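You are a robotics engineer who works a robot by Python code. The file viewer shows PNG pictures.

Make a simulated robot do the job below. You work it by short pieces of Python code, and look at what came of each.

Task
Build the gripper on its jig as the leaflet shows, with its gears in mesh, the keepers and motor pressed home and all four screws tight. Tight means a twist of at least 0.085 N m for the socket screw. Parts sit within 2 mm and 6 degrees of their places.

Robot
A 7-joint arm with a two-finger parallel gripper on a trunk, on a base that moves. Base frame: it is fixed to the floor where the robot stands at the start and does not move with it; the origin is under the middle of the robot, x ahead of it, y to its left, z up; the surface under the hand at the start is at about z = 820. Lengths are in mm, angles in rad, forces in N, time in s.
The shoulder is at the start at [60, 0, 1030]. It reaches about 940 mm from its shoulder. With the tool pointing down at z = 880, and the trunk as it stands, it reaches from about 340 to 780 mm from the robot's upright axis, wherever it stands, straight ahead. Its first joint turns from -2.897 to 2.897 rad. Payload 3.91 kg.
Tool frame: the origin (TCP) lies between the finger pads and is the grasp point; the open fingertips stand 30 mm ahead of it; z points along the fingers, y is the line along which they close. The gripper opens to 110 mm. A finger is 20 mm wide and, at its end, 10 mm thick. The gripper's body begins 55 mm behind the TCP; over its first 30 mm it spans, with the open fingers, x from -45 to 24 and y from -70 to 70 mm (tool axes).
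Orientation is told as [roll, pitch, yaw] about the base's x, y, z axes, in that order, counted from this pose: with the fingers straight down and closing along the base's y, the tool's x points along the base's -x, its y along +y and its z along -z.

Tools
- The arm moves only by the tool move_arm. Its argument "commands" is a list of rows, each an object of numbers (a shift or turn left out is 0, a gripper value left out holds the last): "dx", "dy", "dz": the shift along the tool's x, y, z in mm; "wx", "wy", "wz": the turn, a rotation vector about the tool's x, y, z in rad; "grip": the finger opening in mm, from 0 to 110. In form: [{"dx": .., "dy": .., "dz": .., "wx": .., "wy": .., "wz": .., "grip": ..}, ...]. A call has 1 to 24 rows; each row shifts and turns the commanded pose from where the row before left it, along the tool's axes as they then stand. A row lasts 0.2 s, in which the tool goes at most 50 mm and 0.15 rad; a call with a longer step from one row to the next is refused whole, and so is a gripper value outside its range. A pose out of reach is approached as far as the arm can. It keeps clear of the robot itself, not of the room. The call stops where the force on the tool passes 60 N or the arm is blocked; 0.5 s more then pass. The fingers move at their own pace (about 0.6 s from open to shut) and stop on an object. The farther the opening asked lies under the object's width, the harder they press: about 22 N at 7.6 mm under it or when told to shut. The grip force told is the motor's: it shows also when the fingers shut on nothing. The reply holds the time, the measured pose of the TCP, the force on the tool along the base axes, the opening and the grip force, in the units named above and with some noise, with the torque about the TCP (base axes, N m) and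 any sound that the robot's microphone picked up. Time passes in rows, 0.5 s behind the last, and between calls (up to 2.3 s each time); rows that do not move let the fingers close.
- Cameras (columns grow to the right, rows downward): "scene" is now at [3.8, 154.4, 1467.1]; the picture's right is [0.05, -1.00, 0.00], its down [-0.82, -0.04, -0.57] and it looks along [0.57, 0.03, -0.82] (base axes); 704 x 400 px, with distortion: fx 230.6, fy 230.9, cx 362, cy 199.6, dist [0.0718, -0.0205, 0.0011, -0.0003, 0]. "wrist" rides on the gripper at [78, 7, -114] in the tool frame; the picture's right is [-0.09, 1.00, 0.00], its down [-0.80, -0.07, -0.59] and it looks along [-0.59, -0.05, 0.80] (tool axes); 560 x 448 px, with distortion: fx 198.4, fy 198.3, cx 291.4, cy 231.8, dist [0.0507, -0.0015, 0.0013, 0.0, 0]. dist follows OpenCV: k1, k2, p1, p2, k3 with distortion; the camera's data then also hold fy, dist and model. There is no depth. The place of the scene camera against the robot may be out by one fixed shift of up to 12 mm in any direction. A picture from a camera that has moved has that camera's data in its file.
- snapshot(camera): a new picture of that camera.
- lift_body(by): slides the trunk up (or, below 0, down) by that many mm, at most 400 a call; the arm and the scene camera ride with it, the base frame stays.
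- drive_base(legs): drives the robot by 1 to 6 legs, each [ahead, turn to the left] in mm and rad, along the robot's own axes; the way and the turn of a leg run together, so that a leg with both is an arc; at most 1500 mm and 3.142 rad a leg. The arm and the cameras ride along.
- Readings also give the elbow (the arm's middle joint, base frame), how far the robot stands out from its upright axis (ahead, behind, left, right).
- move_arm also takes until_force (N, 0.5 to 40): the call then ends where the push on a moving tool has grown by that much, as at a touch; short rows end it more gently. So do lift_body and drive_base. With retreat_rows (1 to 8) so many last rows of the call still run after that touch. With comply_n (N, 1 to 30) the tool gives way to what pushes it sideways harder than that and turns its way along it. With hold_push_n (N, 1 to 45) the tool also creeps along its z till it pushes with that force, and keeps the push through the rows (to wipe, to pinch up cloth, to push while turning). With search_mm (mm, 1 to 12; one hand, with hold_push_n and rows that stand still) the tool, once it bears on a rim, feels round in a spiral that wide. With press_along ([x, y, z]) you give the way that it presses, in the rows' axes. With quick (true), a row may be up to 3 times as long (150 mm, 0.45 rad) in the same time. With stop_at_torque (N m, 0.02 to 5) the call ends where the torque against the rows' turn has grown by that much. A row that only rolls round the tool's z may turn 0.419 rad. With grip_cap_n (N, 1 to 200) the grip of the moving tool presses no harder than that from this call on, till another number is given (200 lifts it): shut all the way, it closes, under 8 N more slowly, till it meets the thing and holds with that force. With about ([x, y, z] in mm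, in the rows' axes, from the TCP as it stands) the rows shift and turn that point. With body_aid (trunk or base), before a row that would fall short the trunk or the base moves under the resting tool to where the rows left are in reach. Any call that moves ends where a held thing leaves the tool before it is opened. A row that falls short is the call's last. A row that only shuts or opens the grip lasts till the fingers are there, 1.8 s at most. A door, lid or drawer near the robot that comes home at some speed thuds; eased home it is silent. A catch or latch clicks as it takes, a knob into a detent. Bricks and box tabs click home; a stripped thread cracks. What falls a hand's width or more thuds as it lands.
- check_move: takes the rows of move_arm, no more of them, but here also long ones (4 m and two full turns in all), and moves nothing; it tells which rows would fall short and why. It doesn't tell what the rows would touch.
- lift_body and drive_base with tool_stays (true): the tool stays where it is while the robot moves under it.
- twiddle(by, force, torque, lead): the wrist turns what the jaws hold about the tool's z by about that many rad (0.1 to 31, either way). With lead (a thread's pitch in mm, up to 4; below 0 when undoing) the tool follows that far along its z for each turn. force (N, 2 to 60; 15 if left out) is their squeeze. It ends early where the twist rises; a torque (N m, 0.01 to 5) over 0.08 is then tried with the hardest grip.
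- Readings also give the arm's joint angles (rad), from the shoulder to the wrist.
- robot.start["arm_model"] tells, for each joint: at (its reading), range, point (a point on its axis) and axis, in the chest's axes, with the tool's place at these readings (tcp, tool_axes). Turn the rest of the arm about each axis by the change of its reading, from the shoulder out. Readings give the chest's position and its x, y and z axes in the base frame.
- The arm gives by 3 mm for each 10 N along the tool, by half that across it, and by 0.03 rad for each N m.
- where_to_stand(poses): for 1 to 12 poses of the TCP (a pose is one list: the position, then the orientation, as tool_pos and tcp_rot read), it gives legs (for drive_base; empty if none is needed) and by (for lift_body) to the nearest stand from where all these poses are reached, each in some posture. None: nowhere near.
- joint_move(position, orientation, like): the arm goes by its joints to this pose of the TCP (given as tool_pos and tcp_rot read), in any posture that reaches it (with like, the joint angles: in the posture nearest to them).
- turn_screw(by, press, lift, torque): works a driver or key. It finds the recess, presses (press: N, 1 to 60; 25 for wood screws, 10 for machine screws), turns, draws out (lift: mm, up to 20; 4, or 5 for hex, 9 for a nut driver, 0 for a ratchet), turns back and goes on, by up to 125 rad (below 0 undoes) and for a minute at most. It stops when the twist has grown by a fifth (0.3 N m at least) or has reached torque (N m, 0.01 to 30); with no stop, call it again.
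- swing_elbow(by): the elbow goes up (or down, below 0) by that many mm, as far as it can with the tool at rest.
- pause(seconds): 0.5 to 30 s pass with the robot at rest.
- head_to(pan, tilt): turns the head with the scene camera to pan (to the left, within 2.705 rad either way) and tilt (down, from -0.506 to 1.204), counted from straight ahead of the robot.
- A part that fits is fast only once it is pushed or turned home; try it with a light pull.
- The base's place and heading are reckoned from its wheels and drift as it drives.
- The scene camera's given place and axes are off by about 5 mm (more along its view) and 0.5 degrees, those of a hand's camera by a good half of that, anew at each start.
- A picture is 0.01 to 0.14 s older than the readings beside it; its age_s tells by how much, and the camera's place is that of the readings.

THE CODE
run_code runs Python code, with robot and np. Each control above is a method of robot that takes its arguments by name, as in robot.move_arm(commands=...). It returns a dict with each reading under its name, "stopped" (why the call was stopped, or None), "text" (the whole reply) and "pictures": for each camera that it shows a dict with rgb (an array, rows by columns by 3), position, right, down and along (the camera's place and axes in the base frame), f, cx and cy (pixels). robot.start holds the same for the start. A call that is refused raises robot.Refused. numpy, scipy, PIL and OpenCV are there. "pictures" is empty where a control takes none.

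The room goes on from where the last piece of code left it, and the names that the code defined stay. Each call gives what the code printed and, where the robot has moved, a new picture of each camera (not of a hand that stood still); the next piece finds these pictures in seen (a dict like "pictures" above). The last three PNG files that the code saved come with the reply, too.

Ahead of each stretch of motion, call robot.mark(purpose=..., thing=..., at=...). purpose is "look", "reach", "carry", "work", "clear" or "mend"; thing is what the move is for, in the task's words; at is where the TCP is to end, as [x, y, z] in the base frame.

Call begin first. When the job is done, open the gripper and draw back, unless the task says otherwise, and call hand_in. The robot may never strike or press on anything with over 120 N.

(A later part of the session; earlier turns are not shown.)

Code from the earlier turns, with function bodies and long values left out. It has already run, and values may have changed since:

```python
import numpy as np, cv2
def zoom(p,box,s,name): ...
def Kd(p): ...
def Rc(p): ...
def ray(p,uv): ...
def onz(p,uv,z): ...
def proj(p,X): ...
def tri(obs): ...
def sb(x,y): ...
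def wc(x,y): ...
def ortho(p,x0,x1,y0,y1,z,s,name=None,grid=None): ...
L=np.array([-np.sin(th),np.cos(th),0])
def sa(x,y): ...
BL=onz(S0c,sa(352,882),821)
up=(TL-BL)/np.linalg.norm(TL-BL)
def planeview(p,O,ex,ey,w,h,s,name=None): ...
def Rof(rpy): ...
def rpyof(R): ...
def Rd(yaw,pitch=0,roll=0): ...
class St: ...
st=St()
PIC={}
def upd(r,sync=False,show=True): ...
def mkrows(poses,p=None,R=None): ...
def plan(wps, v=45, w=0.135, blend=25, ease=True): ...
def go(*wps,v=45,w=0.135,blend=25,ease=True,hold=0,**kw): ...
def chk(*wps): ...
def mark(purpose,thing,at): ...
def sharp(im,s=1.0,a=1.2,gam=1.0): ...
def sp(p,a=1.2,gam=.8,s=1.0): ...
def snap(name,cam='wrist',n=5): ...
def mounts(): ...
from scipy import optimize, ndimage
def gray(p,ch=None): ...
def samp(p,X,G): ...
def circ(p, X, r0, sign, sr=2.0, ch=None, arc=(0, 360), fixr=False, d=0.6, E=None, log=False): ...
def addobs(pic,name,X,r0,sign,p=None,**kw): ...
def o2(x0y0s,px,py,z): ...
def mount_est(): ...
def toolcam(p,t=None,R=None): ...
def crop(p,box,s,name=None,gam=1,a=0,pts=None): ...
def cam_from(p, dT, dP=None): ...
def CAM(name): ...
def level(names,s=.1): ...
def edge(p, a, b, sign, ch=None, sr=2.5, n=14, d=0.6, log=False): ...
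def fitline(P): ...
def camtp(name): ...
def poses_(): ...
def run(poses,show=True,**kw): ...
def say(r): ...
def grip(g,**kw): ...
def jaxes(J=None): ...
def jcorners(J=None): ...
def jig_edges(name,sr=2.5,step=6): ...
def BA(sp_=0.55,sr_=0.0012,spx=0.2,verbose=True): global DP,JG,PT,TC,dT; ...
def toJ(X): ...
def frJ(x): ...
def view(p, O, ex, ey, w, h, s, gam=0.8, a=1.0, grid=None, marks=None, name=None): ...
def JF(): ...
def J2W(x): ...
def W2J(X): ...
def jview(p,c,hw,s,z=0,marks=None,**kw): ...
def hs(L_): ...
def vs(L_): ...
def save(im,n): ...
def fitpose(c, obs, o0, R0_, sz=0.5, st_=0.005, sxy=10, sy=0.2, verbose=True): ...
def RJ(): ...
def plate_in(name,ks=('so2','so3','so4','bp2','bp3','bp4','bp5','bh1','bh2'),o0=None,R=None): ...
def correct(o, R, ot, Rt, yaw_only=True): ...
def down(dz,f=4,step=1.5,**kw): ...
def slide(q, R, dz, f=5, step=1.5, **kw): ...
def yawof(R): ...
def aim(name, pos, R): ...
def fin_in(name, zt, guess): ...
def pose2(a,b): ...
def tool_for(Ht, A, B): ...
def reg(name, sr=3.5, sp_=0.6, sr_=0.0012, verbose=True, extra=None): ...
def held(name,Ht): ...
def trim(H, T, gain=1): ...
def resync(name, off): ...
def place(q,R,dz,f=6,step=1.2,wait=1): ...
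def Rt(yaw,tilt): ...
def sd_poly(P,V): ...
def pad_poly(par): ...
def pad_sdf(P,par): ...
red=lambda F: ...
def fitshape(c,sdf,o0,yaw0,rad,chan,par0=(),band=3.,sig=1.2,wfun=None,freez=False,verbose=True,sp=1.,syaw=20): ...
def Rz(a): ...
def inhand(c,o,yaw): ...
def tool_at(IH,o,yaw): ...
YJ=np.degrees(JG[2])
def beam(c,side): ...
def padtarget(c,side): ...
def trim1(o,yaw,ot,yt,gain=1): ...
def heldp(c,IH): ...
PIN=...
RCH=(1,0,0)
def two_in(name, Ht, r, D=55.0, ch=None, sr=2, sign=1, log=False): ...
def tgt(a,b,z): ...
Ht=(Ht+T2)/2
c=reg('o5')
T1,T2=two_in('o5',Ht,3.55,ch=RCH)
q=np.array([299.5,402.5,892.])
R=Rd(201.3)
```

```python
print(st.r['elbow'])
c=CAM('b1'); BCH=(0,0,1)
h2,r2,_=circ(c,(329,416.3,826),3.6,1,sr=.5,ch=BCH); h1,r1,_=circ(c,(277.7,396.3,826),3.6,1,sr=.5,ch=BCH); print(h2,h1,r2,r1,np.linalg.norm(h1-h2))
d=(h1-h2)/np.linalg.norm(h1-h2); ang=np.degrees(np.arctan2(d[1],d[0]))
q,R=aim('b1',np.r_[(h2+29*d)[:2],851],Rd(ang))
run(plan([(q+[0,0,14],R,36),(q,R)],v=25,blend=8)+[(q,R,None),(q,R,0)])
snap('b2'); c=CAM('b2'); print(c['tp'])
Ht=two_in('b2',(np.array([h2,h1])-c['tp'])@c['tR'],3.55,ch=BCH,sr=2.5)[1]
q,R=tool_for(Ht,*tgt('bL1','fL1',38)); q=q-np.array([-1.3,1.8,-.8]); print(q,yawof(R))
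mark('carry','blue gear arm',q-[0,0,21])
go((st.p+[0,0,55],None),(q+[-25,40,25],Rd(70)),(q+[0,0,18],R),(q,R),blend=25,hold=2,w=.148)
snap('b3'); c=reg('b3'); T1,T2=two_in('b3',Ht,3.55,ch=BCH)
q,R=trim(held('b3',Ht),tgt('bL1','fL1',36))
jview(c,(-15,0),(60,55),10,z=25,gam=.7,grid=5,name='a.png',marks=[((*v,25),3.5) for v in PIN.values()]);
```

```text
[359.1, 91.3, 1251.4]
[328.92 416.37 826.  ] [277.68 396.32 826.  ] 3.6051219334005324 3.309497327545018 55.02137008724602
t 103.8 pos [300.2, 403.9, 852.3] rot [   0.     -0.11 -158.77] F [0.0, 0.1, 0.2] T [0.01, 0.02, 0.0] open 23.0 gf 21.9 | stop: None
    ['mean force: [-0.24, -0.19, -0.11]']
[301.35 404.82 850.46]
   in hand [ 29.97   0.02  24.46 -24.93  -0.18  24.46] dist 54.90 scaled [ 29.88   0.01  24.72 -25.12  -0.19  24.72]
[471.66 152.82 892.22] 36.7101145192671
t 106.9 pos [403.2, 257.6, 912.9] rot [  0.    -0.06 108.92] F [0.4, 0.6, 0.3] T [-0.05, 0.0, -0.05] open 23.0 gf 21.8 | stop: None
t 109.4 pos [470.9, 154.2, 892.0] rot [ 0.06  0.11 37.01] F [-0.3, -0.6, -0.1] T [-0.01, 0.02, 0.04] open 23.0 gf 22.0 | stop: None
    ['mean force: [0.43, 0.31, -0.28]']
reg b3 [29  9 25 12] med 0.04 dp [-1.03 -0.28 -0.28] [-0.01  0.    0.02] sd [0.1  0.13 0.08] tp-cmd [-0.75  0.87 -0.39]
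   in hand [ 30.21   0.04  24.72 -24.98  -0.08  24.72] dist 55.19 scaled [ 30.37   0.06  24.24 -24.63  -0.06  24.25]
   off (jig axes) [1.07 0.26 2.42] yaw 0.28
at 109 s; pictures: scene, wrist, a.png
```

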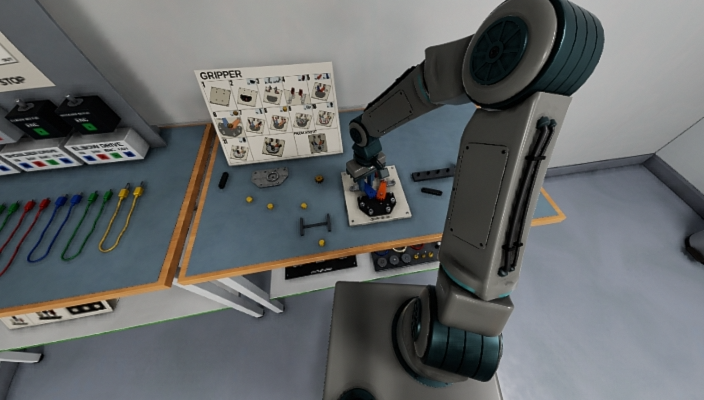

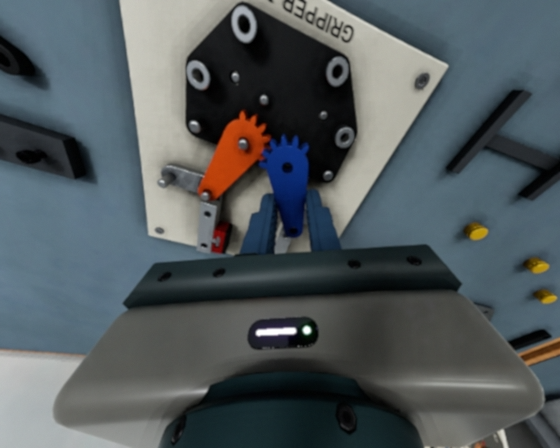

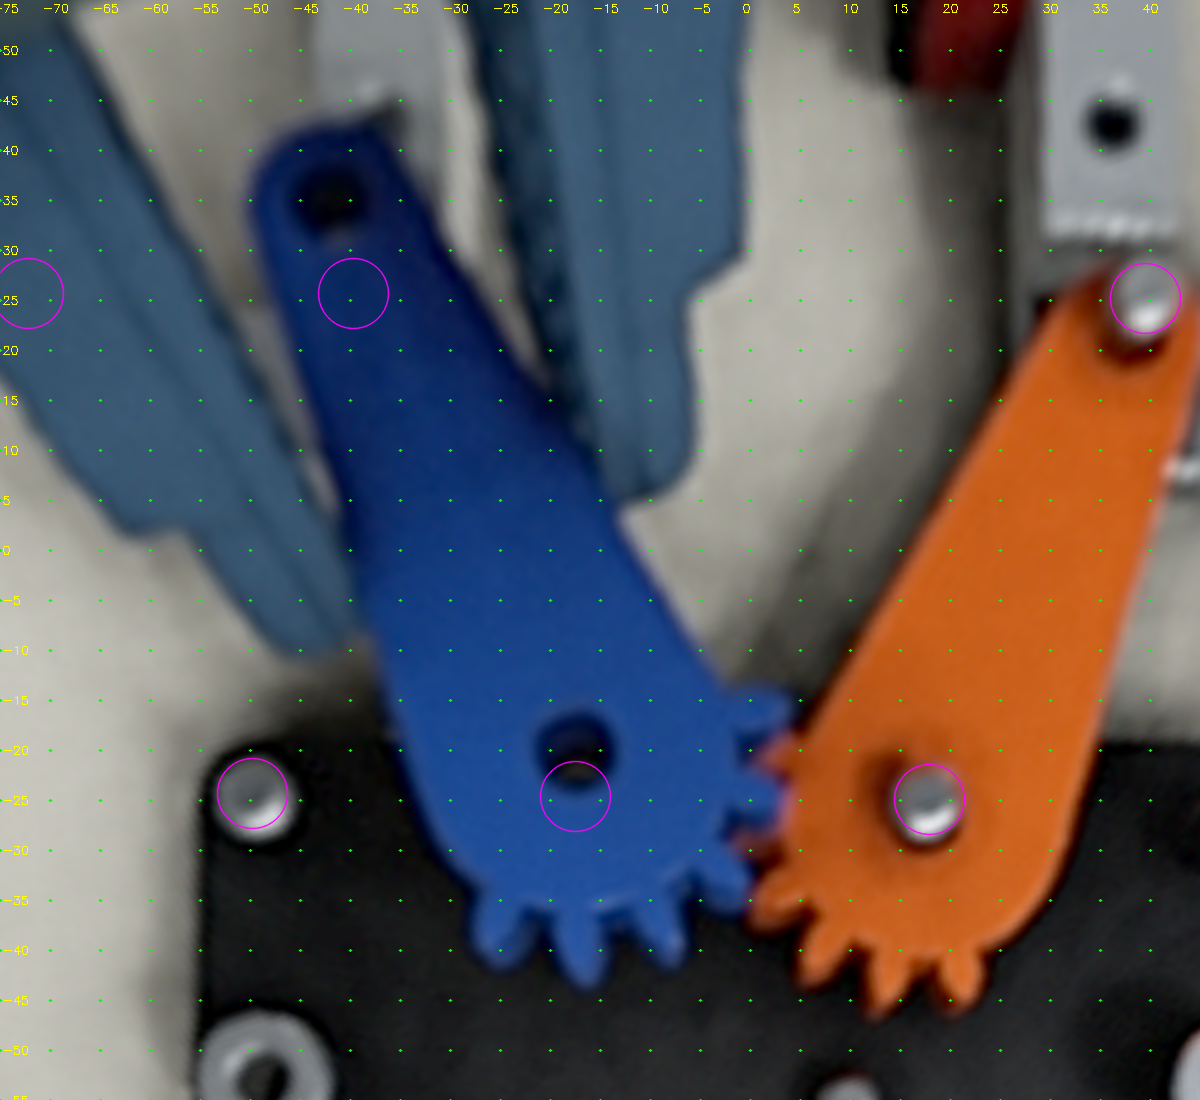

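```python
Ht=(Ht+T2)/2
PIN['bL1']=(-17.35,-24.8)
q,R=trim(held('b3',Ht),tgt('bL1','fL1',36),gain=.9)
r=place(q,R,25,f=5,step=1.5,wait=0)
snap('b4'); c=reg('b4'); trim(held('b4',Ht),tgt('bL1','fL1',16))
jview(c,(-15,0),(60,55),10,z=16,gam=.7,grid=5,name='a.png',marks=[((*v,25),3.5) for v in PIN.values()]);
```

```text
off (jig axes) [1.05 0.12 2.66] yaw 0.27
t 113.0 pos [470.8, 154.9, 871.3] rot [ 0.    0.17 36.55] F [0.5, 0.2, 0.8] T [0.0, 0.02, -0.02] open 23.0 gf 22.3 | stop: stopped in row 16: the force on the tool changed by as much as was asked; the commanded pose now lies on the row's line, as far along as the tool got
reg b4 [28  8 24  9] med 0.04 dp [-1.41 -0.44  0.78] [-0.01  0.08 -0.01] sd [0.09 0.12 0.07] tp-cmd [-1.5   1.32 -0.12]
   off (jig axes) [-0.52 -0.64  2.01] yaw -0.17
at 113 s; pictures: scene, wrist, a.png
```

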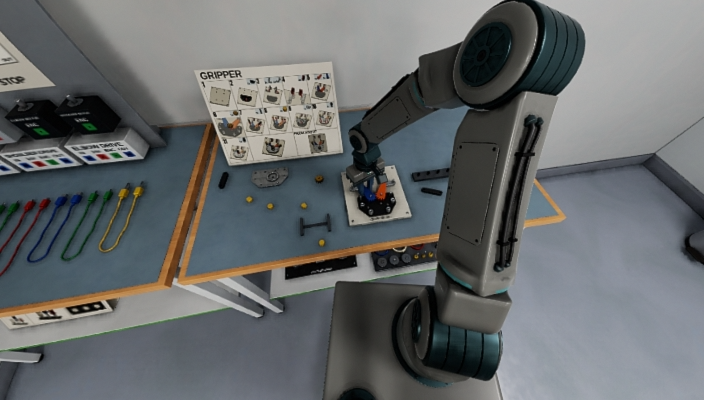

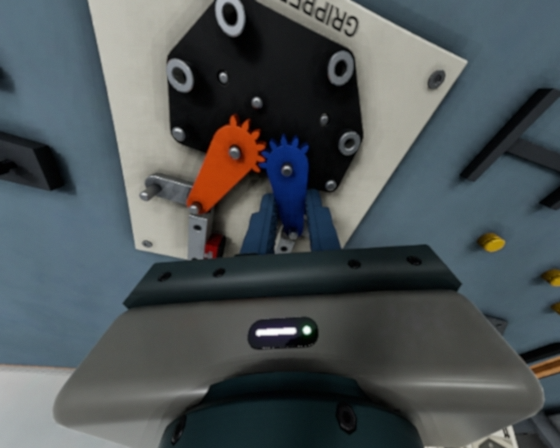

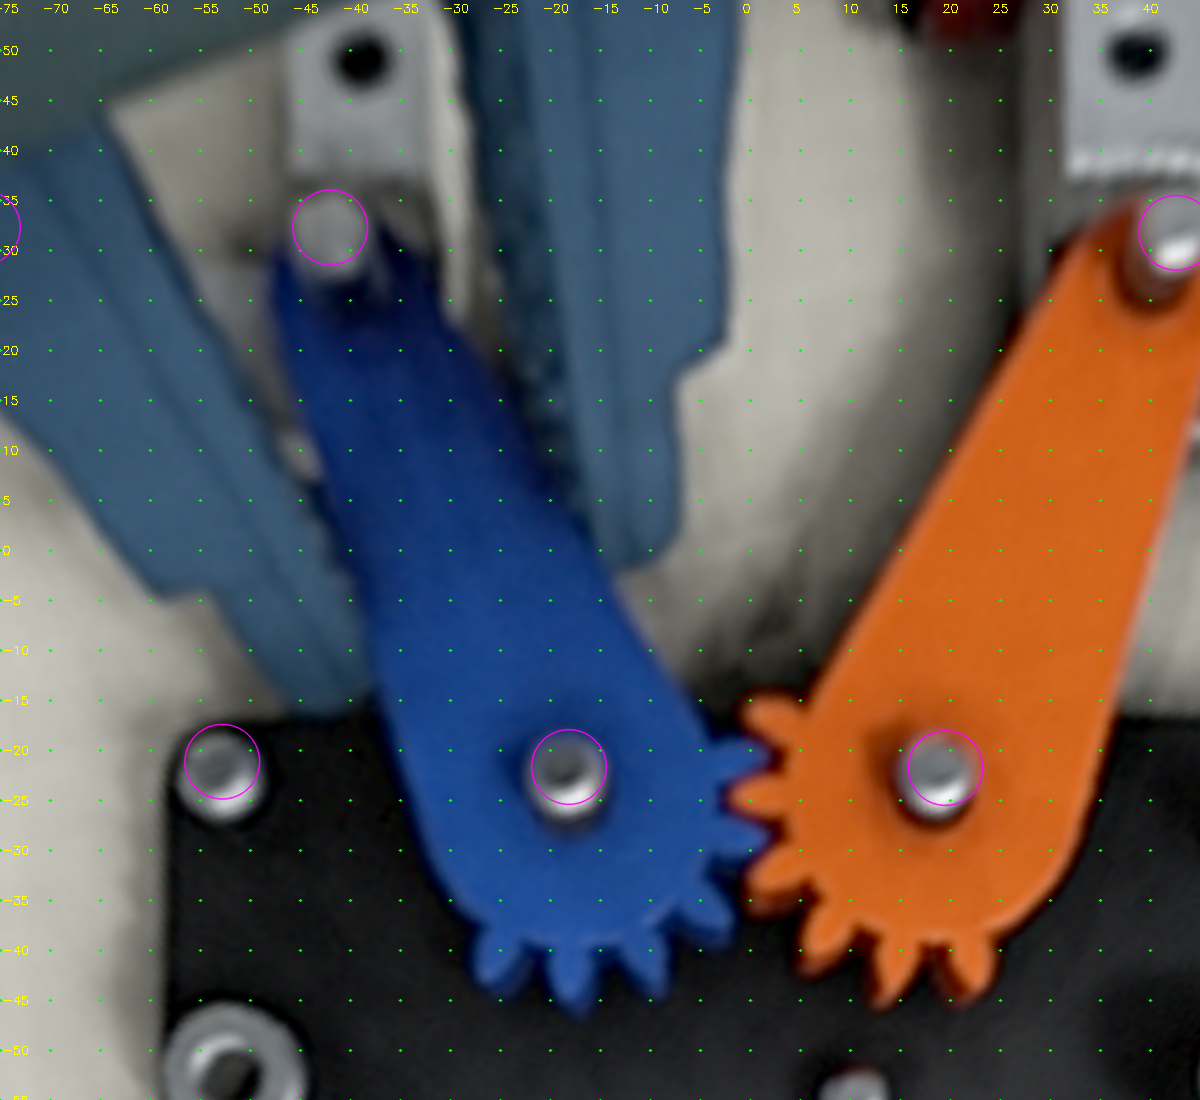

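```python
mark('clear','blue gear arm',st.p+[0,0,40])
grip(31)
snap('b5'); c=reg('b5')
save(hs([ortho(sp(CAM(n),gam=.7),503,547,298,342,828,10,grid=10) for n in ('q1','q2','fl4','jig1')]),'a.png')
save(hs([jview(CAM(n),(11,-52),14,12,z=13,grid=2,gam=.7) for n in ('b5','o6','q6','p8','jig6')]),'b.png')
a=planeview(sp(PIC['leaf1']),BL,-L,up,(18,100),(98,186),11)
save(a,'c.png')
```

```text
t 113.6 pos [470.8, 155.0, 871.2] rot [ 0.    0.17 36.55] F [1.6, 0.2, -0.7] T [0.04, -0.02, -0.01] open 31.1 gf 0.0 | stop: None
    ['mean force: [0.04, 0.13, 0.14]']
reg b5 [28  8 22  9] med 0.04 dp [-1.38 -0.4   0.77] [-0.01  0.08 -0.01] sd [0.09 0.12 0.08] tp-cmd [-1.51  1.44 -0.26]
at 114 s; pictures: scene, wrist, a.png, b.png, c.png
```

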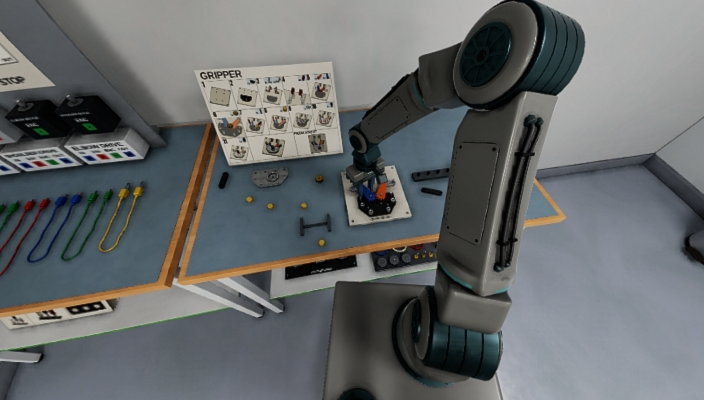

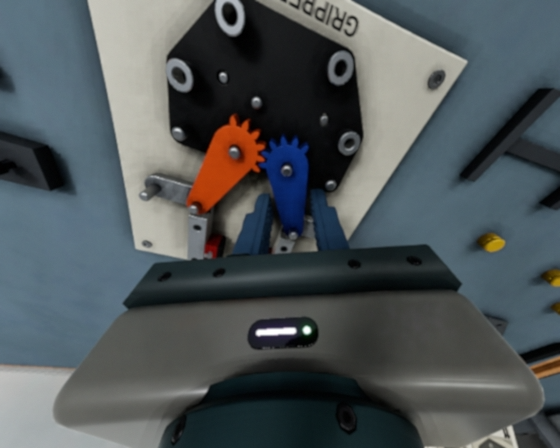

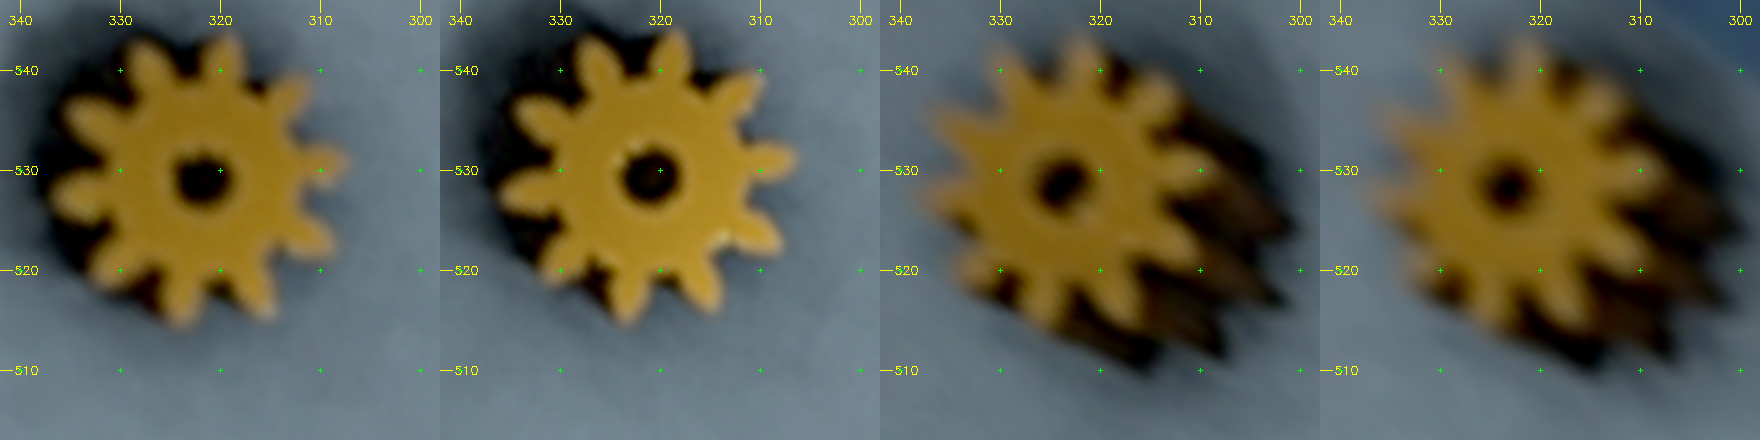

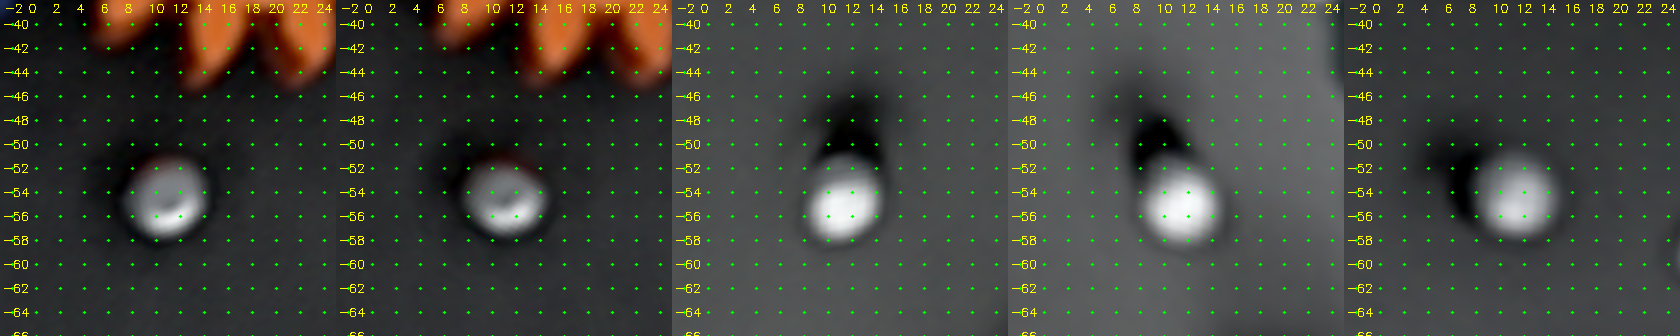

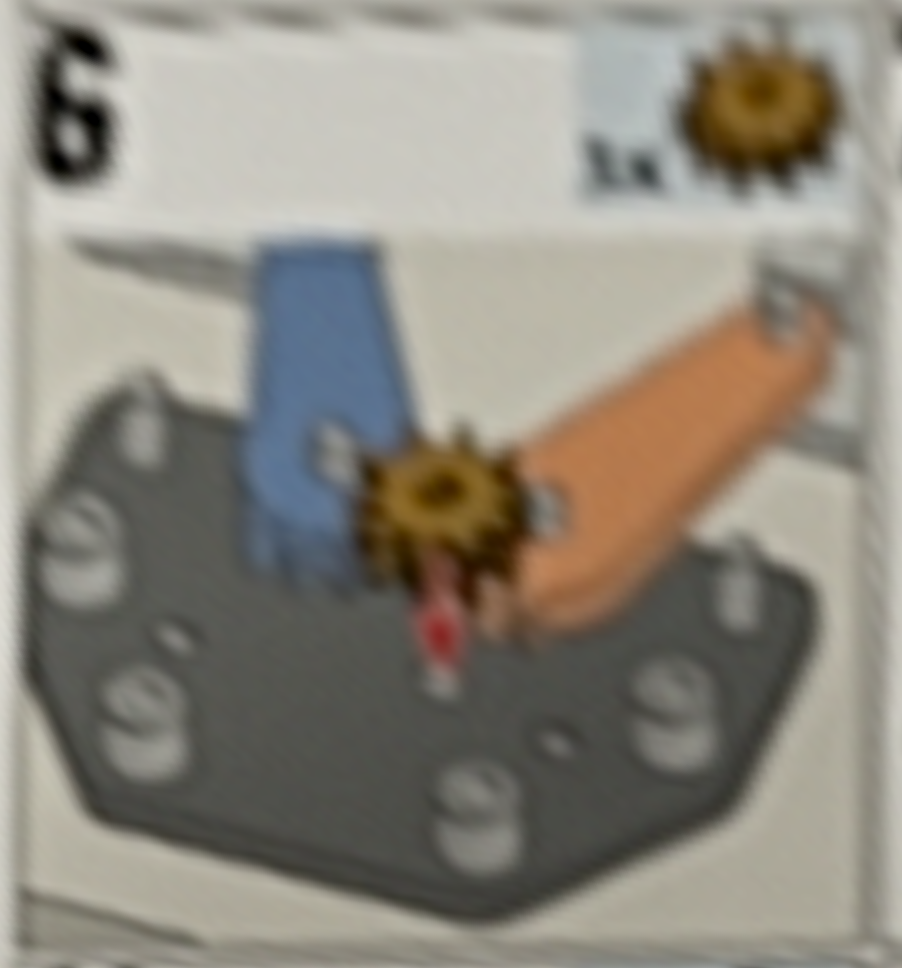

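```python
def gear_sdf(P,par):
    r=np.hypot(P[:,0],P[:,1]); a=(np.arctan2(P[:,1],P[:,0])+np.pi/10)%(np.pi/5)-np.pi/10
    Q=np.c_[r*np.cos(a),np.abs(r*np.sin(a))]
    t=sd_poly(Q,[(5,-2.1),(11.8,-2.1),(13.3,-1.6),(15,-.55),(15,.55),(13.3,1.6),(11.8,2.1),(5,2.1)])
    return np.maximum(np.minimum(t,r-9.4),3.05-r)
brass=lambda F:F[...,0]-F[...,2]
go_,gy,_=fitshape(CAM('q2'),gear_sdf,(529,321.2,829),-10,20,brass,sig=1.2)
yawg=gy+18-90+108; print(yawg)
R=Rd(yawg); qg=np.r_[go_[:2],852]+R[:,0]*3
mark('reach','pinion',qg)
go((st.p+[0,0,42],None),(qg+[0,-20,52],R,44),(qg+[0,0,36],R),blend=35,hold=1)
snap('g1'); c=CAM('g1'); print(c['tp']-st.p)
go_,gy,_=fitshape(c,gear_sdf,go_,gy,20,brass,sig=1.2); print(circ(c,go_,3,1,ch=RCH,sr=.5))
ortho(sp(c,gam=.7),503,555,295,347,829,14,'a.png',grid=10);
```

```text
shape [529.45 321.5  829.  ] yaw -10.46 sig 1.74 par [] rms 0.065
25.54372585384492
t 115.7 pos [522.9, 322.0, 887.8] rot [ 0.11  0.11 25.44] F [-0.9, 0.2, -0.1] T [0.0, 0.04, -0.02] open 44.1 gf 0.1 | stop: None
[-4.22  2.94 -0.43]
shape [527.74 322.42 829.  ] yaw -10.50 sig 1.81 par [] rms 0.063
(array([528.2 , 322.37, 829.  ]), np.float64(2.749630668252953), np.float64(4.431164507766061))
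at 116 s; pictures: scene, wrist, a.png
```

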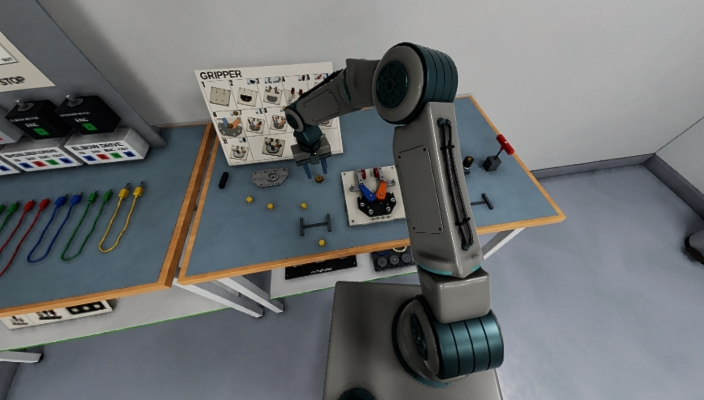

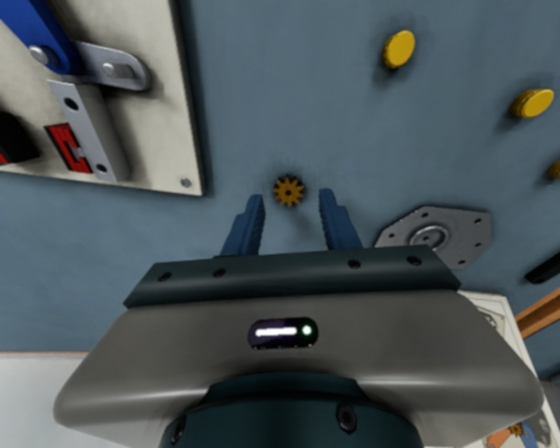

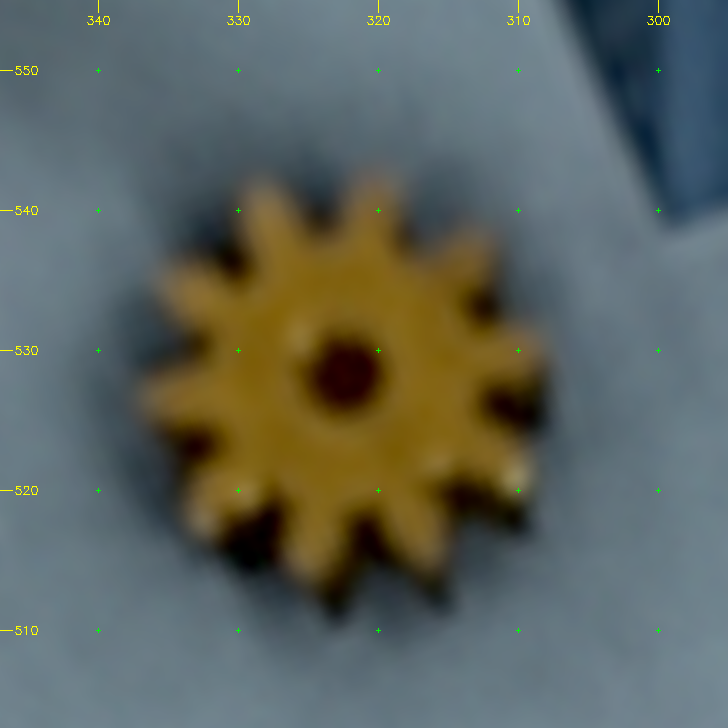

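```python
go_=np.array([528.05,322.4,829])
R=Rd(gy+36); q,R=aim('g1',np.r_[go_[:2],852]+R[:,0]*3,R)
run(plan([(q,R,38)],v=20)+[(q,R,None),(q,R,10)])
snap('g2'); c=CAM('g2'); print(c['tp'],c['tp']-st.p)
o3,y3,_=fitshape(c,gear_sdf,c['tp']+c['tR']@np.array([-3,0,c['tp'][2]-829]),gy,20,brass,sig=1.5); h,_,_=circ(c,o3,2.9,1,ch=RCH,sr=.5)
print(c['tR'].T@(o3-c['tp']),c['tR'].T@(h-c['tp']),y3-yawof(c['tR']))
crop(PIC['g2'],(245,165,340,245),12,'a.png',gam=.7,a=1,pts=[proj(c,h)]);
# pins as they stand now
c=CAM('b5')
pp,_,_=circ(c,J2W([10.9,-54.6,13.5]),3.1,-1,sr=.5); po_,_,_=circ(c,J2W([17.6,-25.3,24.3]),3.7,-1,sr=1,ch=BCH); print(W2J(pp),W2J(po_))
for k in ('bL2','bL1','bR2'): print(k,W2J(circ(c,J2W([*PIN[k],24.3]),3.7,-1,sr=1,ch=RCH)[0]))
```

```text
t 117.2 pos [527.8, 319.3, 852.8] rot [ 0.11  0.23 25.44] F [-0.7, -1.5, 0.6] T [-0.02, -0.02, 0.03] open 27.2 gf 22.2 | stop: None
    ['mean force: [-0.06, -0.29, 0.32]']
[527.59 319.23 851.94] [-1.97  1.06 -0.49]
shape [529.18 320.11 828.99] yaw -10.25 sig 2.04 par [] rms 0.130
[-1.87  0.04 22.94] [-1.96 -0.06 22.94] -35.709214637128014
[ 10.99 -54.79  13.5 ] [ 17.2  -25.54  24.3 ]
bL2 [-50.35 -25.65  24.3 ]
bL1 [-17.69 -25.22  24.3 ]
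bR2 [ 49.62 -25.16  24.3 ]
at 117 s; pictures: scene, wrist, a.png
```

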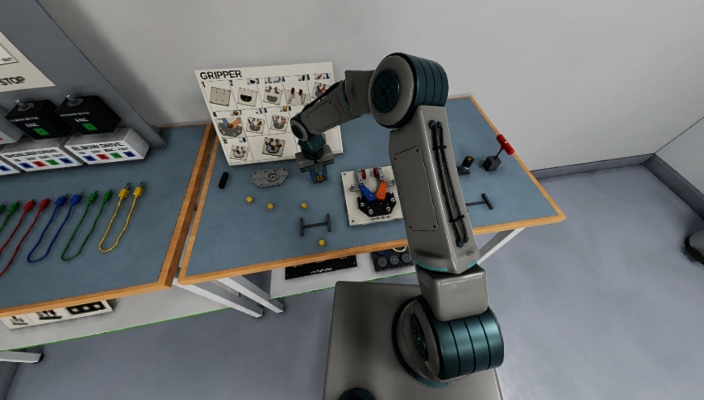

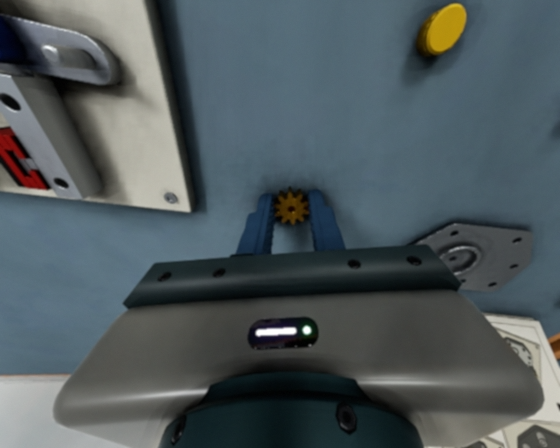

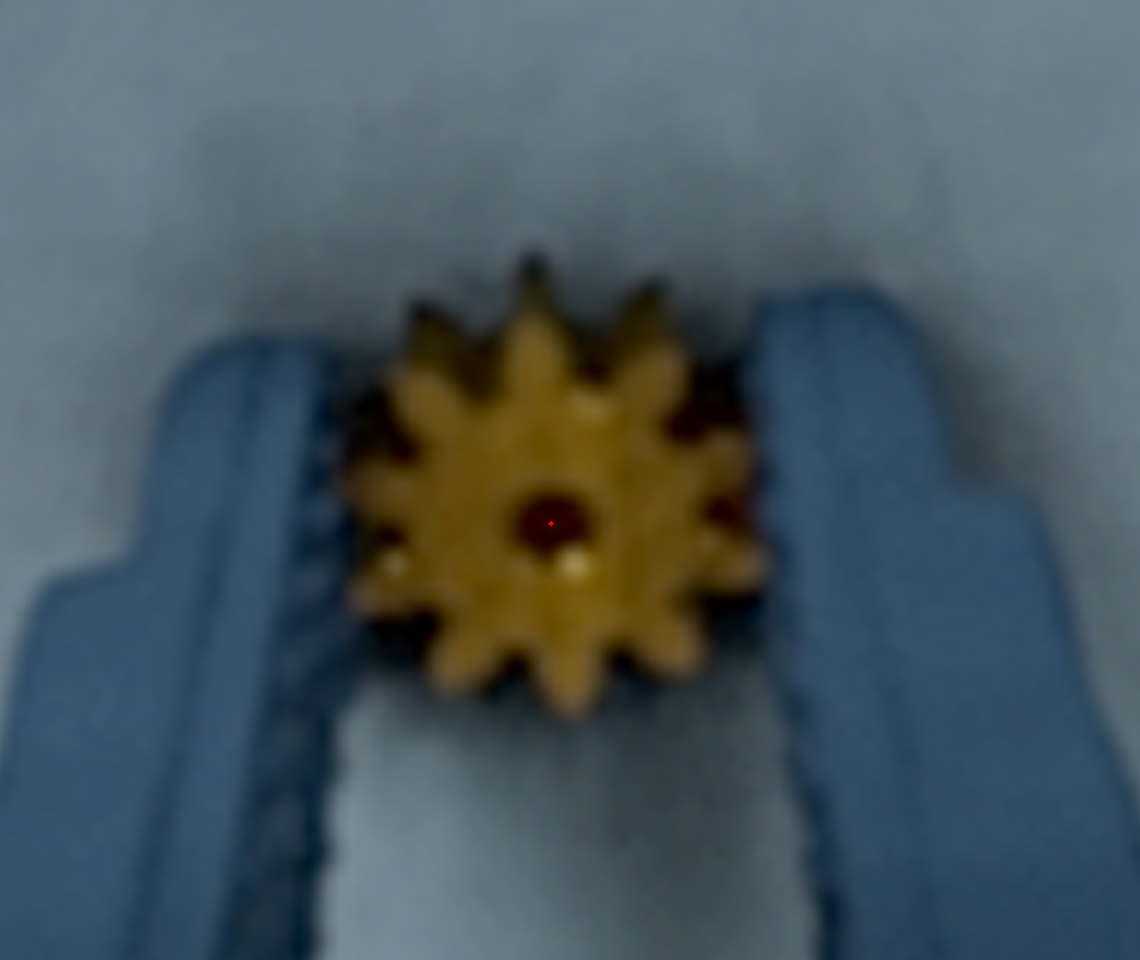

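```python
IH=(np.array([-1.92,0,22.94]),CAM('g2')['tR'].T@Rz(y3))
yt=YJ-90+78.5+18   # a tooth's direction
ytool=YJ+6.5-.15; R=Rd(ytool); print((yt-(ytool-35.8))%36)
PP_=np.array([11.0,-54.8]); q=J2W([*PP_,31])-R@IH[0]-np.array([-1.3,1.5,-.3])
mark('carry','pinion',q-[0,0,12])
go((st.p+[0,0,50],None),(q+[0,0,22],R),(q,R),blend=25,hold=2)
snap('g3'); c=reg('g3'); o4=c['tp']+c['tR']@IH[0]; o4,y4,_=fitshape(c,gear_sdf,o4,yt,20,brass,sig=1.7,wfun=lambda P:np.hypot(P[:,0],P[:,1])<14); print(c['tR'].T@(o4-c['tp']),W2J(o4),y4-yt)
for k in ('bL2','bL1','bR2'): print(k,W2J(circ(c,J2W([*PIN[k],24.3]),3.7,-1,sr=1,ch=RCH)[0]))
a=jview(c,(11,-48),(30,30),13,z=16,gam=.7,grid=5,marks=[((*PP_,13.5),3.)]);b=jview(c,(11,-48),(30,30),13,z=W2J(o4)[2],gam=.7,grid=5); save(hs([a,b]),'a.png')
```

```text
35.95
t 119.5 pos [422.0, 99.6, 882.3] rot [ 0.11 -0.06 19.25] F [0.1, -0.2, -0.1] T [0.0, -0.03, 0.01] open 27.2 gf 22.0 | stop: None
    ['mean force: [0.67, 0.1, -0.84]']
reg g3 [23  0 19  0] med 0.04 dp [-0.02  0.11  0.35] [ 0.    0.01 -0.03] sd [0.59 0.19 0.09] tp-cmd [-0.89 -0.59 -0.17]
shape [423.84 100.41 859.83] yaw 19.78 sig 1.73 par [] rms 0.152
[-2.18  0.01 22.94] [ 13.01 -54.61  31.13] 0.5885463435962563
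bL2 [-49.2  -27.96  24.3 ]
bL1 [-18.85 -23.5   24.3 ]
bR2 [ 46.66 -21.95  24.3 ]
at 120 s; pictures: scene, wrist, a.png
```

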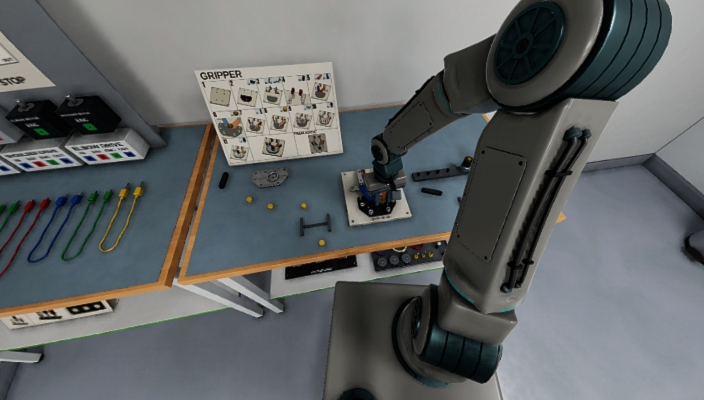

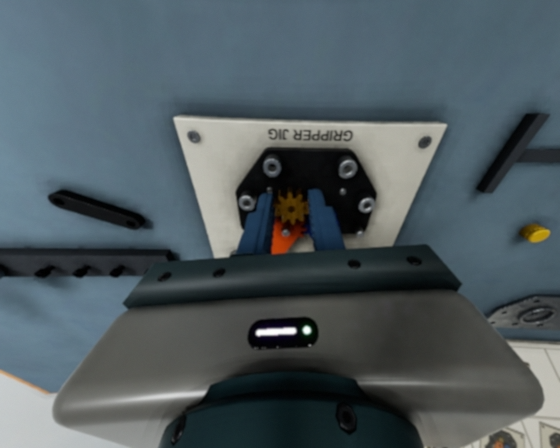

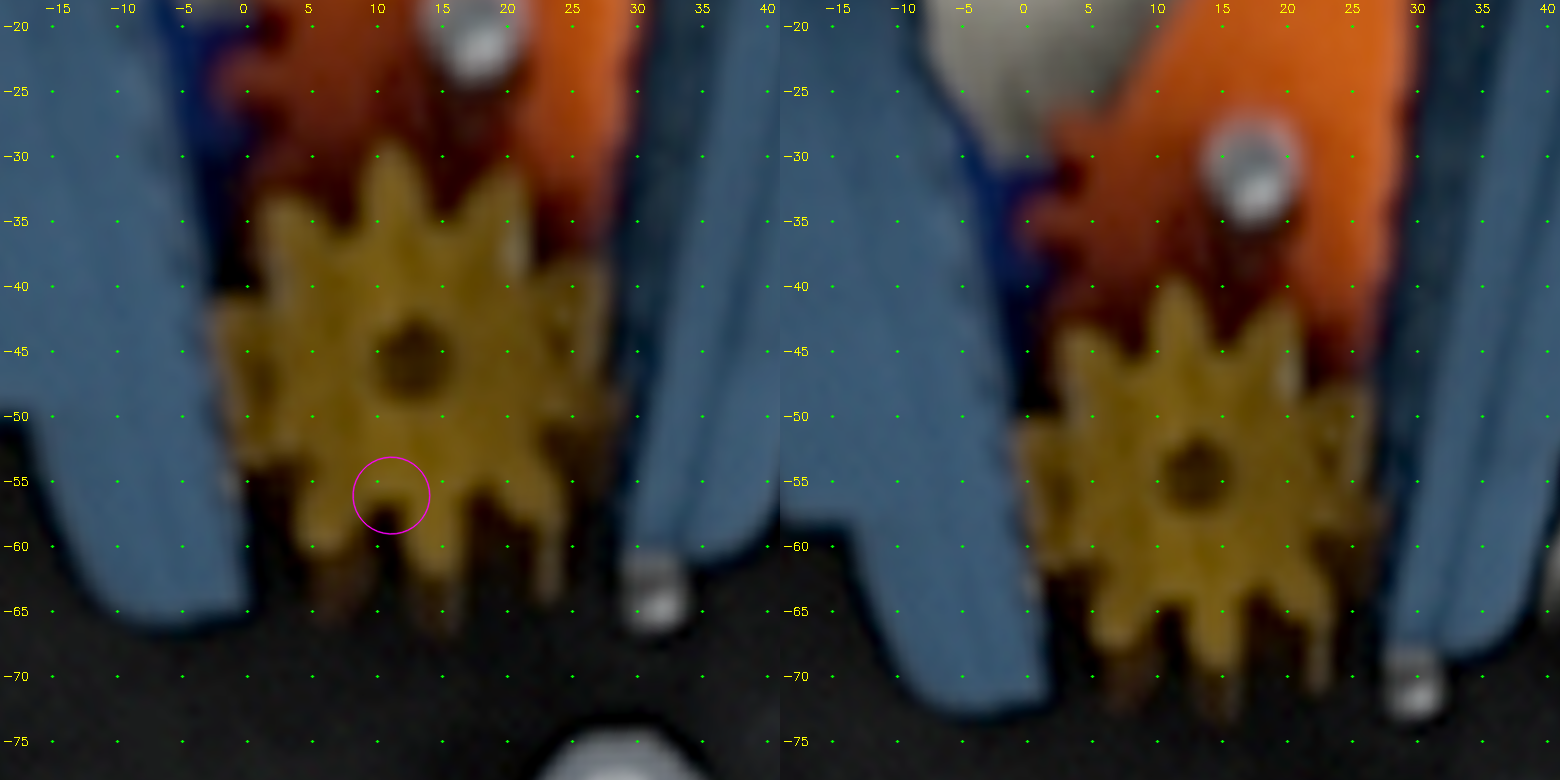

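```python
SO0={'so1':(50.2,-53.3),'so2':(27.9,-83.2),'so3':(-28.2,-82.8),'so4':(-49.9,-52.7)}
def visible(c,X,m=8):
    uv=proj(c,X); return m<uv[0]<560-m and m<uv[1]<245-(uv[0]-280)*.07-m*0
def ring(c,X,ri=2.9,ro=7.0,sr=1.5):
    G=ndimage.spline_filter(gray(c)); a=np.linspace(0,2*np.pi,48,endpoint=False); D=np.c_[np.cos(a),np.sin(a),0*a]; X=np.array(X,float)
    def sc(v):
        cc=X+np.r_[v[:2],0]; g1=samp(c,cc+D*(v[2]+.7),G)-samp(c,cc+D*(v[2]-.7),G); g2=samp(c,cc+D*(v[3]-.7),G)-samp(c,cc+D*(v[3]+.7),G)
        h=lambda g:np.mean(np.sign(g)*(np.sqrt(np.abs(g)+4)-2))
        return -h(g1)-h(g2)+3*((v[2]-ri)**2+(v[3]-ro)**2)
    b=min(([x,y,ri,ro] for x in np.arange(-sr,sr+.01,.5) for y in np.arange(-sr,sr+.01,.5)),key=sc)
    o=optimize.minimize(sc,b,method='Nelder-Mead',options=dict(xatol=.005,fatol=1e-4,initial_simplex=np.array(b)+np.r_[np.zeros((1,4)),.25*np.eye(4)]))
    return X+np.r_[o.x[:2],0],o.x[2:],-o.fun
SO={}
for k,xy in SO0.items():
    obs=[]
    for n in ('jig6','p4','p5','p8','q3','q4','q6','o4','o6','b3'):
        c=CAM(n); X=J2W([*xy,21.5])
        if not visible(c,X,12) or not visible(c,X+c['tR'][:,0]*-9,4): continue
        Y,rr,s_=ring(c,X)
        if s_>6: obs.append((c,proj(c,Y))); print(k,n,W2J(Y)[:2],rr,round(s_,1))
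    X,res=tri(obs); SO[k]=W2J(X); print('==',k,SO[k],np.abs(res).max().round(2))
```

```text
so1 q3 [ 50.41 -53.26] [3.06 6.63] 15.8
so1 q4 [ 50.38 -53.34] [3.06 6.65] 15.8
so1 q6 [ 50.37 -53.36] [3.11 6.59] 16.0
so1 o4 [ 49.92 -53.5 ] [2.94 6.71] 12.9
so1 o6 [ 49.98 -53.41] [3.03 6.66] 12.8
so1 b3 [ 50.03 -53.22] [3.04 6.68] 15.0
== so1 [ 50.24 -53.41  21.26] 0.54
so2 q3 [ 28.23 -83.36] [3.07 6.67] 15.3
so2 q4 [ 28.22 -83.32] [3.04 6.63] 15.7
so2 q6 [ 28.17 -83.34] [3.09 6.56] 16.5
so2 o4 [ 27.96 -83.13] [3.05 6.59] 16.7
so2 o6 [ 27.98 -83.08] [3.17 6.49] 17.6
so2 b3 [ 27.95 -83.  ] [3.14 6.58] 17.9
== so2 [ 28.08 -83.11  21.65] 0.47
so3 jig6 [-28.14 -82.86] [3.03 6.88] 8.0
so3 p4 [-27.8  -82.92] [2.96 6.7 ] 14.5
so3 p5 [-27.75 -82.9 ] [2.98 6.68] 14.5
so3 p8 [-27.84 -82.87] [2.99 6.66] 15.0
so3 o4 [-27.97 -82.82] [3.05 6.69] 15.2
so3 b3 [-27.92 -82.77] [3.   6.68] 14.3
== so3 [-27.9  -82.83  21.53] 0.36
so4 jig6 [-49.84 -52.59] [2.95 6.89] 12.1
so4 p4 [-49.67 -52.65] [2.98 6.68] 16.1
so4 p5 [-49.65 -52.7 ] [3.01 6.68] 16.2
so4 p8 [-49.71 -52.57] [3.03 6.62] 16.4
so4 o4 [-49.7  -52.77] [2.96 6.84] 14.1
so4 o6 [-49.67 -52.85] [3.01 6.77] 14.6
so4 b3 [-49.57 -52.71] [2.89 6.84] 11.8
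== so4 [-49.7  -52.74  21.35] 0.25
at 120 s; pictures: none, as the robot has not moved
```

```python
SOM={'so1':(50,6),'so2':(28,-24),'so3':(-28,-24),'so4':(-50,6)}; ZSO=21.4
PLJ=np.array([0.0,-59.3,0.2])
def P2(xy,pl,z): a=np.radians(pl[2]); return J2W([pl[0]+xy[0]*np.cos(a)-xy[1]*np.sin(a),pl[1]+xy[0]*np.sin(a)+xy[1]*np.cos(a),z])
def plate_pose(name,ks=None,sr=1.5,z=ZSO,fn=None,pl0=None):
    c=CAM(name); A=[];B=[]; pl0=PLJ if pl0 is None else pl0
    for k in ks or SOM:
        X=P2(SOM[k],pl0,z)
        if ks is None and (not visible(c,X,12) or not visible(c,X+c['tR'][:,0]*-9,4)): continue
        Y,rr,s_=ring(c,X,ri=3.0,ro=6.7,sr=sr) if fn is None else fn(c,X)
        if s_>7 or fn: A.append(SOM[k]); B.append(W2J(Y)[:2])
    A=np.array(A,float);B=np.array(B); a=A-A.mean(0); b=B-B.mean(0)
    th=np.arctan2((a[:,0]*b[:,1]-a[:,1]*b[:,0]).sum(),(a*b).sum()); M=np.array([[np.cos(th),-np.sin(th)],[np.sin(th),np.cos(th)]]); t=B.mean(0)-M@A.mean(0)
    print('   plate',name,t,'yaw %.2f'%np.degrees(th),'n',len(A),'scale %.4f'%(np.linalg.norm(b)/np.linalg.norm(a)),'res',(A@M.T+t-B).ravel())
    return np.r_[t,np.degrees(th)]
PLJ=plate_pose('b5'); pl=plate_pose('g3')
PINION=(10.82,4.75)
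print(W2J(P2(PINION,PLJ,14)),W2J(P2(PINION,pl,14)))
c=CAM('g3'); IH=(np.array([-2.05,0,22.94]),IH[1])
o4=c['tp']+c['tR']@IH[0]; q,R=trim1(o4,0,P2(PINION,pl,29.5),0)
```

```text
plate b5 [  0.01 -59.4 ] yaw 0.14 n 4 scale 0.9981 res [ 0.16 -0.03 -0.01  0.05  0.01 -0.03 -0.15  0.01]
   plate g3 [  0.12 -60.04] yaw 0.20 n 4 scale 0.9954 res [ 0.2   0.07  0.07 -0.12  0.09 -0.1  -0.37  0.15]
[ 10.82 -54.62  14.  ] [ 10.93 -55.26  14.  ]
   off (jig axes) [2.11 0.51 1.63] yaw 0.00
at 120 s; pictures: none, as the robot has not moved
```

```python
pl[1]+=.2
q,R=trim1(o4,0,P2(PINION,pl,30),0,gain=.95)
r=place(q,R,14,f=4,step=1.1,wait=1)
snap('g4'); c=reg('g4'); pl=plate_pose('g4'); o4=c['tp']+c['tR']@IH[0]; trim1(o4,0,P2(PINION,pl,19),0)
a=jview(c,(11,-48),(30,30),13,z=16,gam=.7,grid=5,marks=[((*PP_,13.5),3.)]);b=jview(c,(11,-48),(30,30),13,z=W2J(o4)[2],gam=.7,grid=5); save(hs([a,b]),'a.png')
```

```text
off (jig axes) [2.11 0.31 1.13] yaw 0.00
t 121.9 pos [421.6, 102.7, 876.5] rot [ 0.   -0.06 19.25] F [1.0, 0.1, -0.4] T [-0.06, -0.03, -0.02] open 27.2 gf 21.8 | stop: stopped in row 9: the force on the tool changed by as much as was asked; the commanded pose now lies on the row's line, as far along as the tool got
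reg g4 [22  0 18  0] med 0.04 dp [ 0.11 -0.82  0.67] [-0.01 -0.01 -0.03] sd [0.61 0.2  0.08] tp-cmd [-0.71  0.3  -0.06]
   plate g4 [  0.1  -59.43] yaw 0.15 n 4 scale 0.9946 res [ 0.28  0.09  0.04 -0.14  0.1  -0.1  -0.41  0.15]
   off (jig axes) [-0.69 -0.06  5.8 ] yaw 0.00
at 122 s; pictures: scene, wrist, a.png
```

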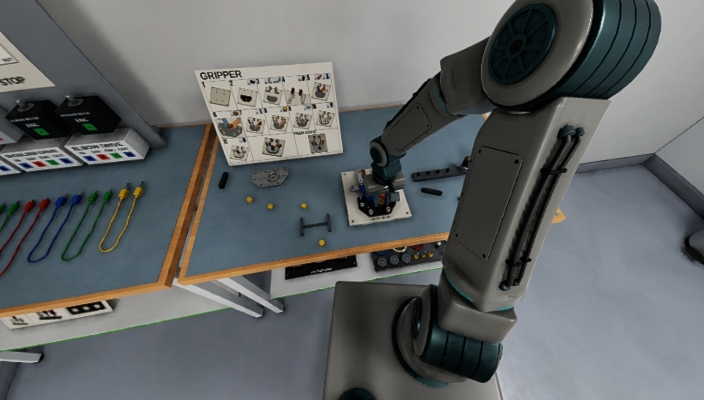

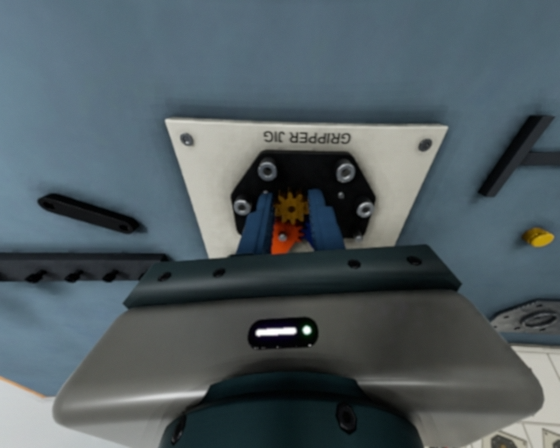

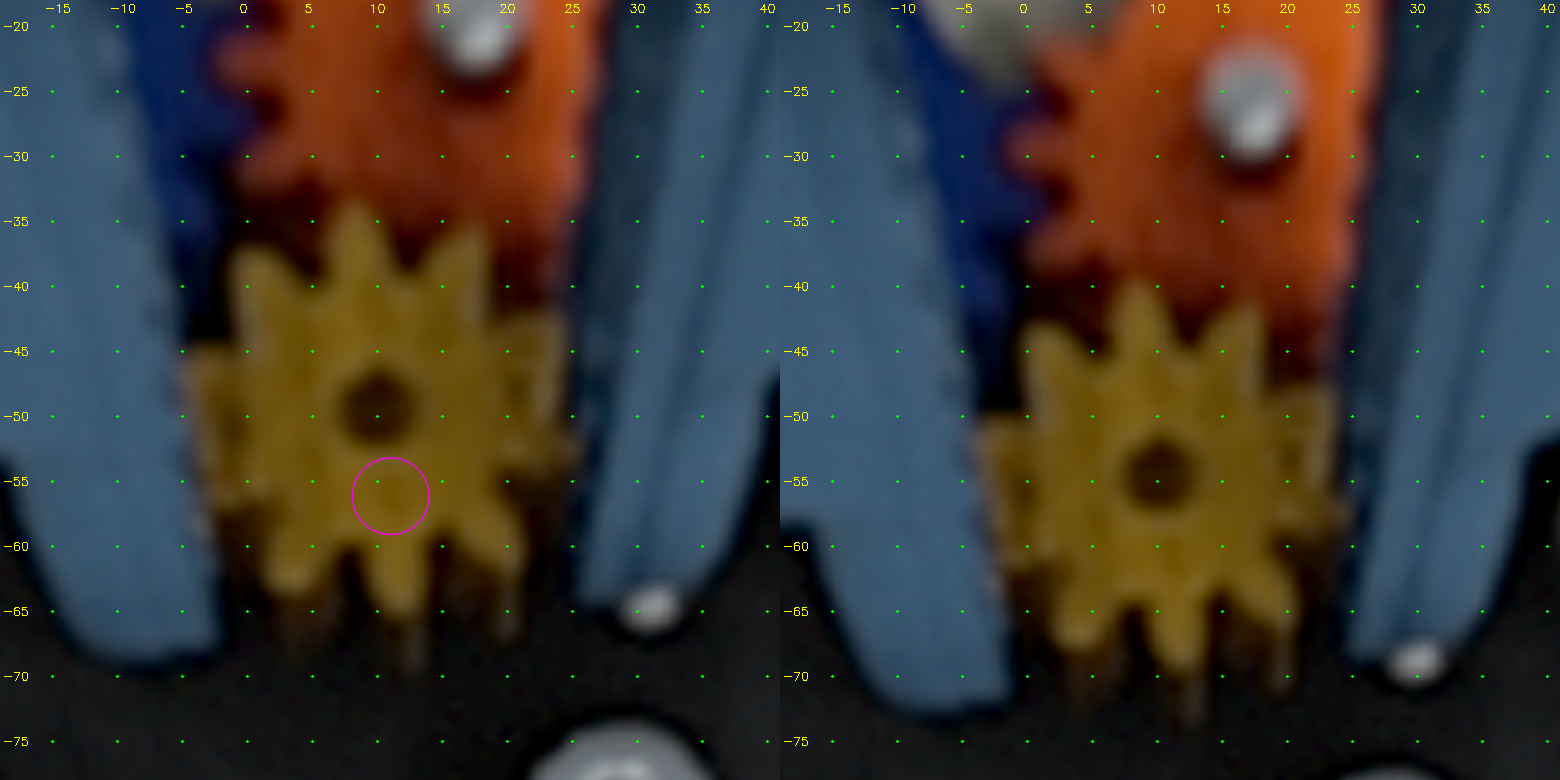

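```python
q,R=trim1(o4,0,P2(PINION,pl,W2J(o4)[2]),0,gain=1.1)
r=place(q,R,10,f=6,step=.9,wait=1)
snap('g5'); c=reg('g5'); pl=plate_pose('g5'); o4=c['tp']+c['tR']@IH[0]; trim1(o4,0,P2(PINION,pl,19),0)
a=jview(c,(11,-48),(30,30),13,z=16,gam=.7,grid=5,marks=[((*PP_,13.5),3.)]);b=jview(c,(11,-48),(30,30),13,z=W2J(o4)[2],gam=.7,grid=5); save(hs([a,b]),'a.png')
```

```text
off (jig axes) [-0.69 -0.06  0.  ] yaw 0.00
t 124.3 pos [421.6, 103.0, 872.5] rot [ 0.   -0.06 19.25] F [0.2, -0.6, 0.7] T [0.04, -0.02, 0.02] open 27.2 gf 21.8 | stop: stopped in row 10: the force on the tool changed by as much as was asked; the commanded pose now lies on the row's line, as far along as the tool got
reg g5 [22  0 18  0] med 0.04 dp [ 0.06 -0.32 -0.44] [-0.01  0.02  0.  ] sd [0.6  0.19 0.08] tp-cmd [-0.86  1.13 -0.13]
   plate g5 [ -0.26 -59.35] yaw 0.07 n 4 scale 0.9959 res [ 0.24  0.    0.02 -0.04  0.12 -0.06 -0.37  0.09]
   off (jig axes) [-0.4   0.    1.73] yaw 0.00
at 124 s; pictures: scene, wrist, a.png
```

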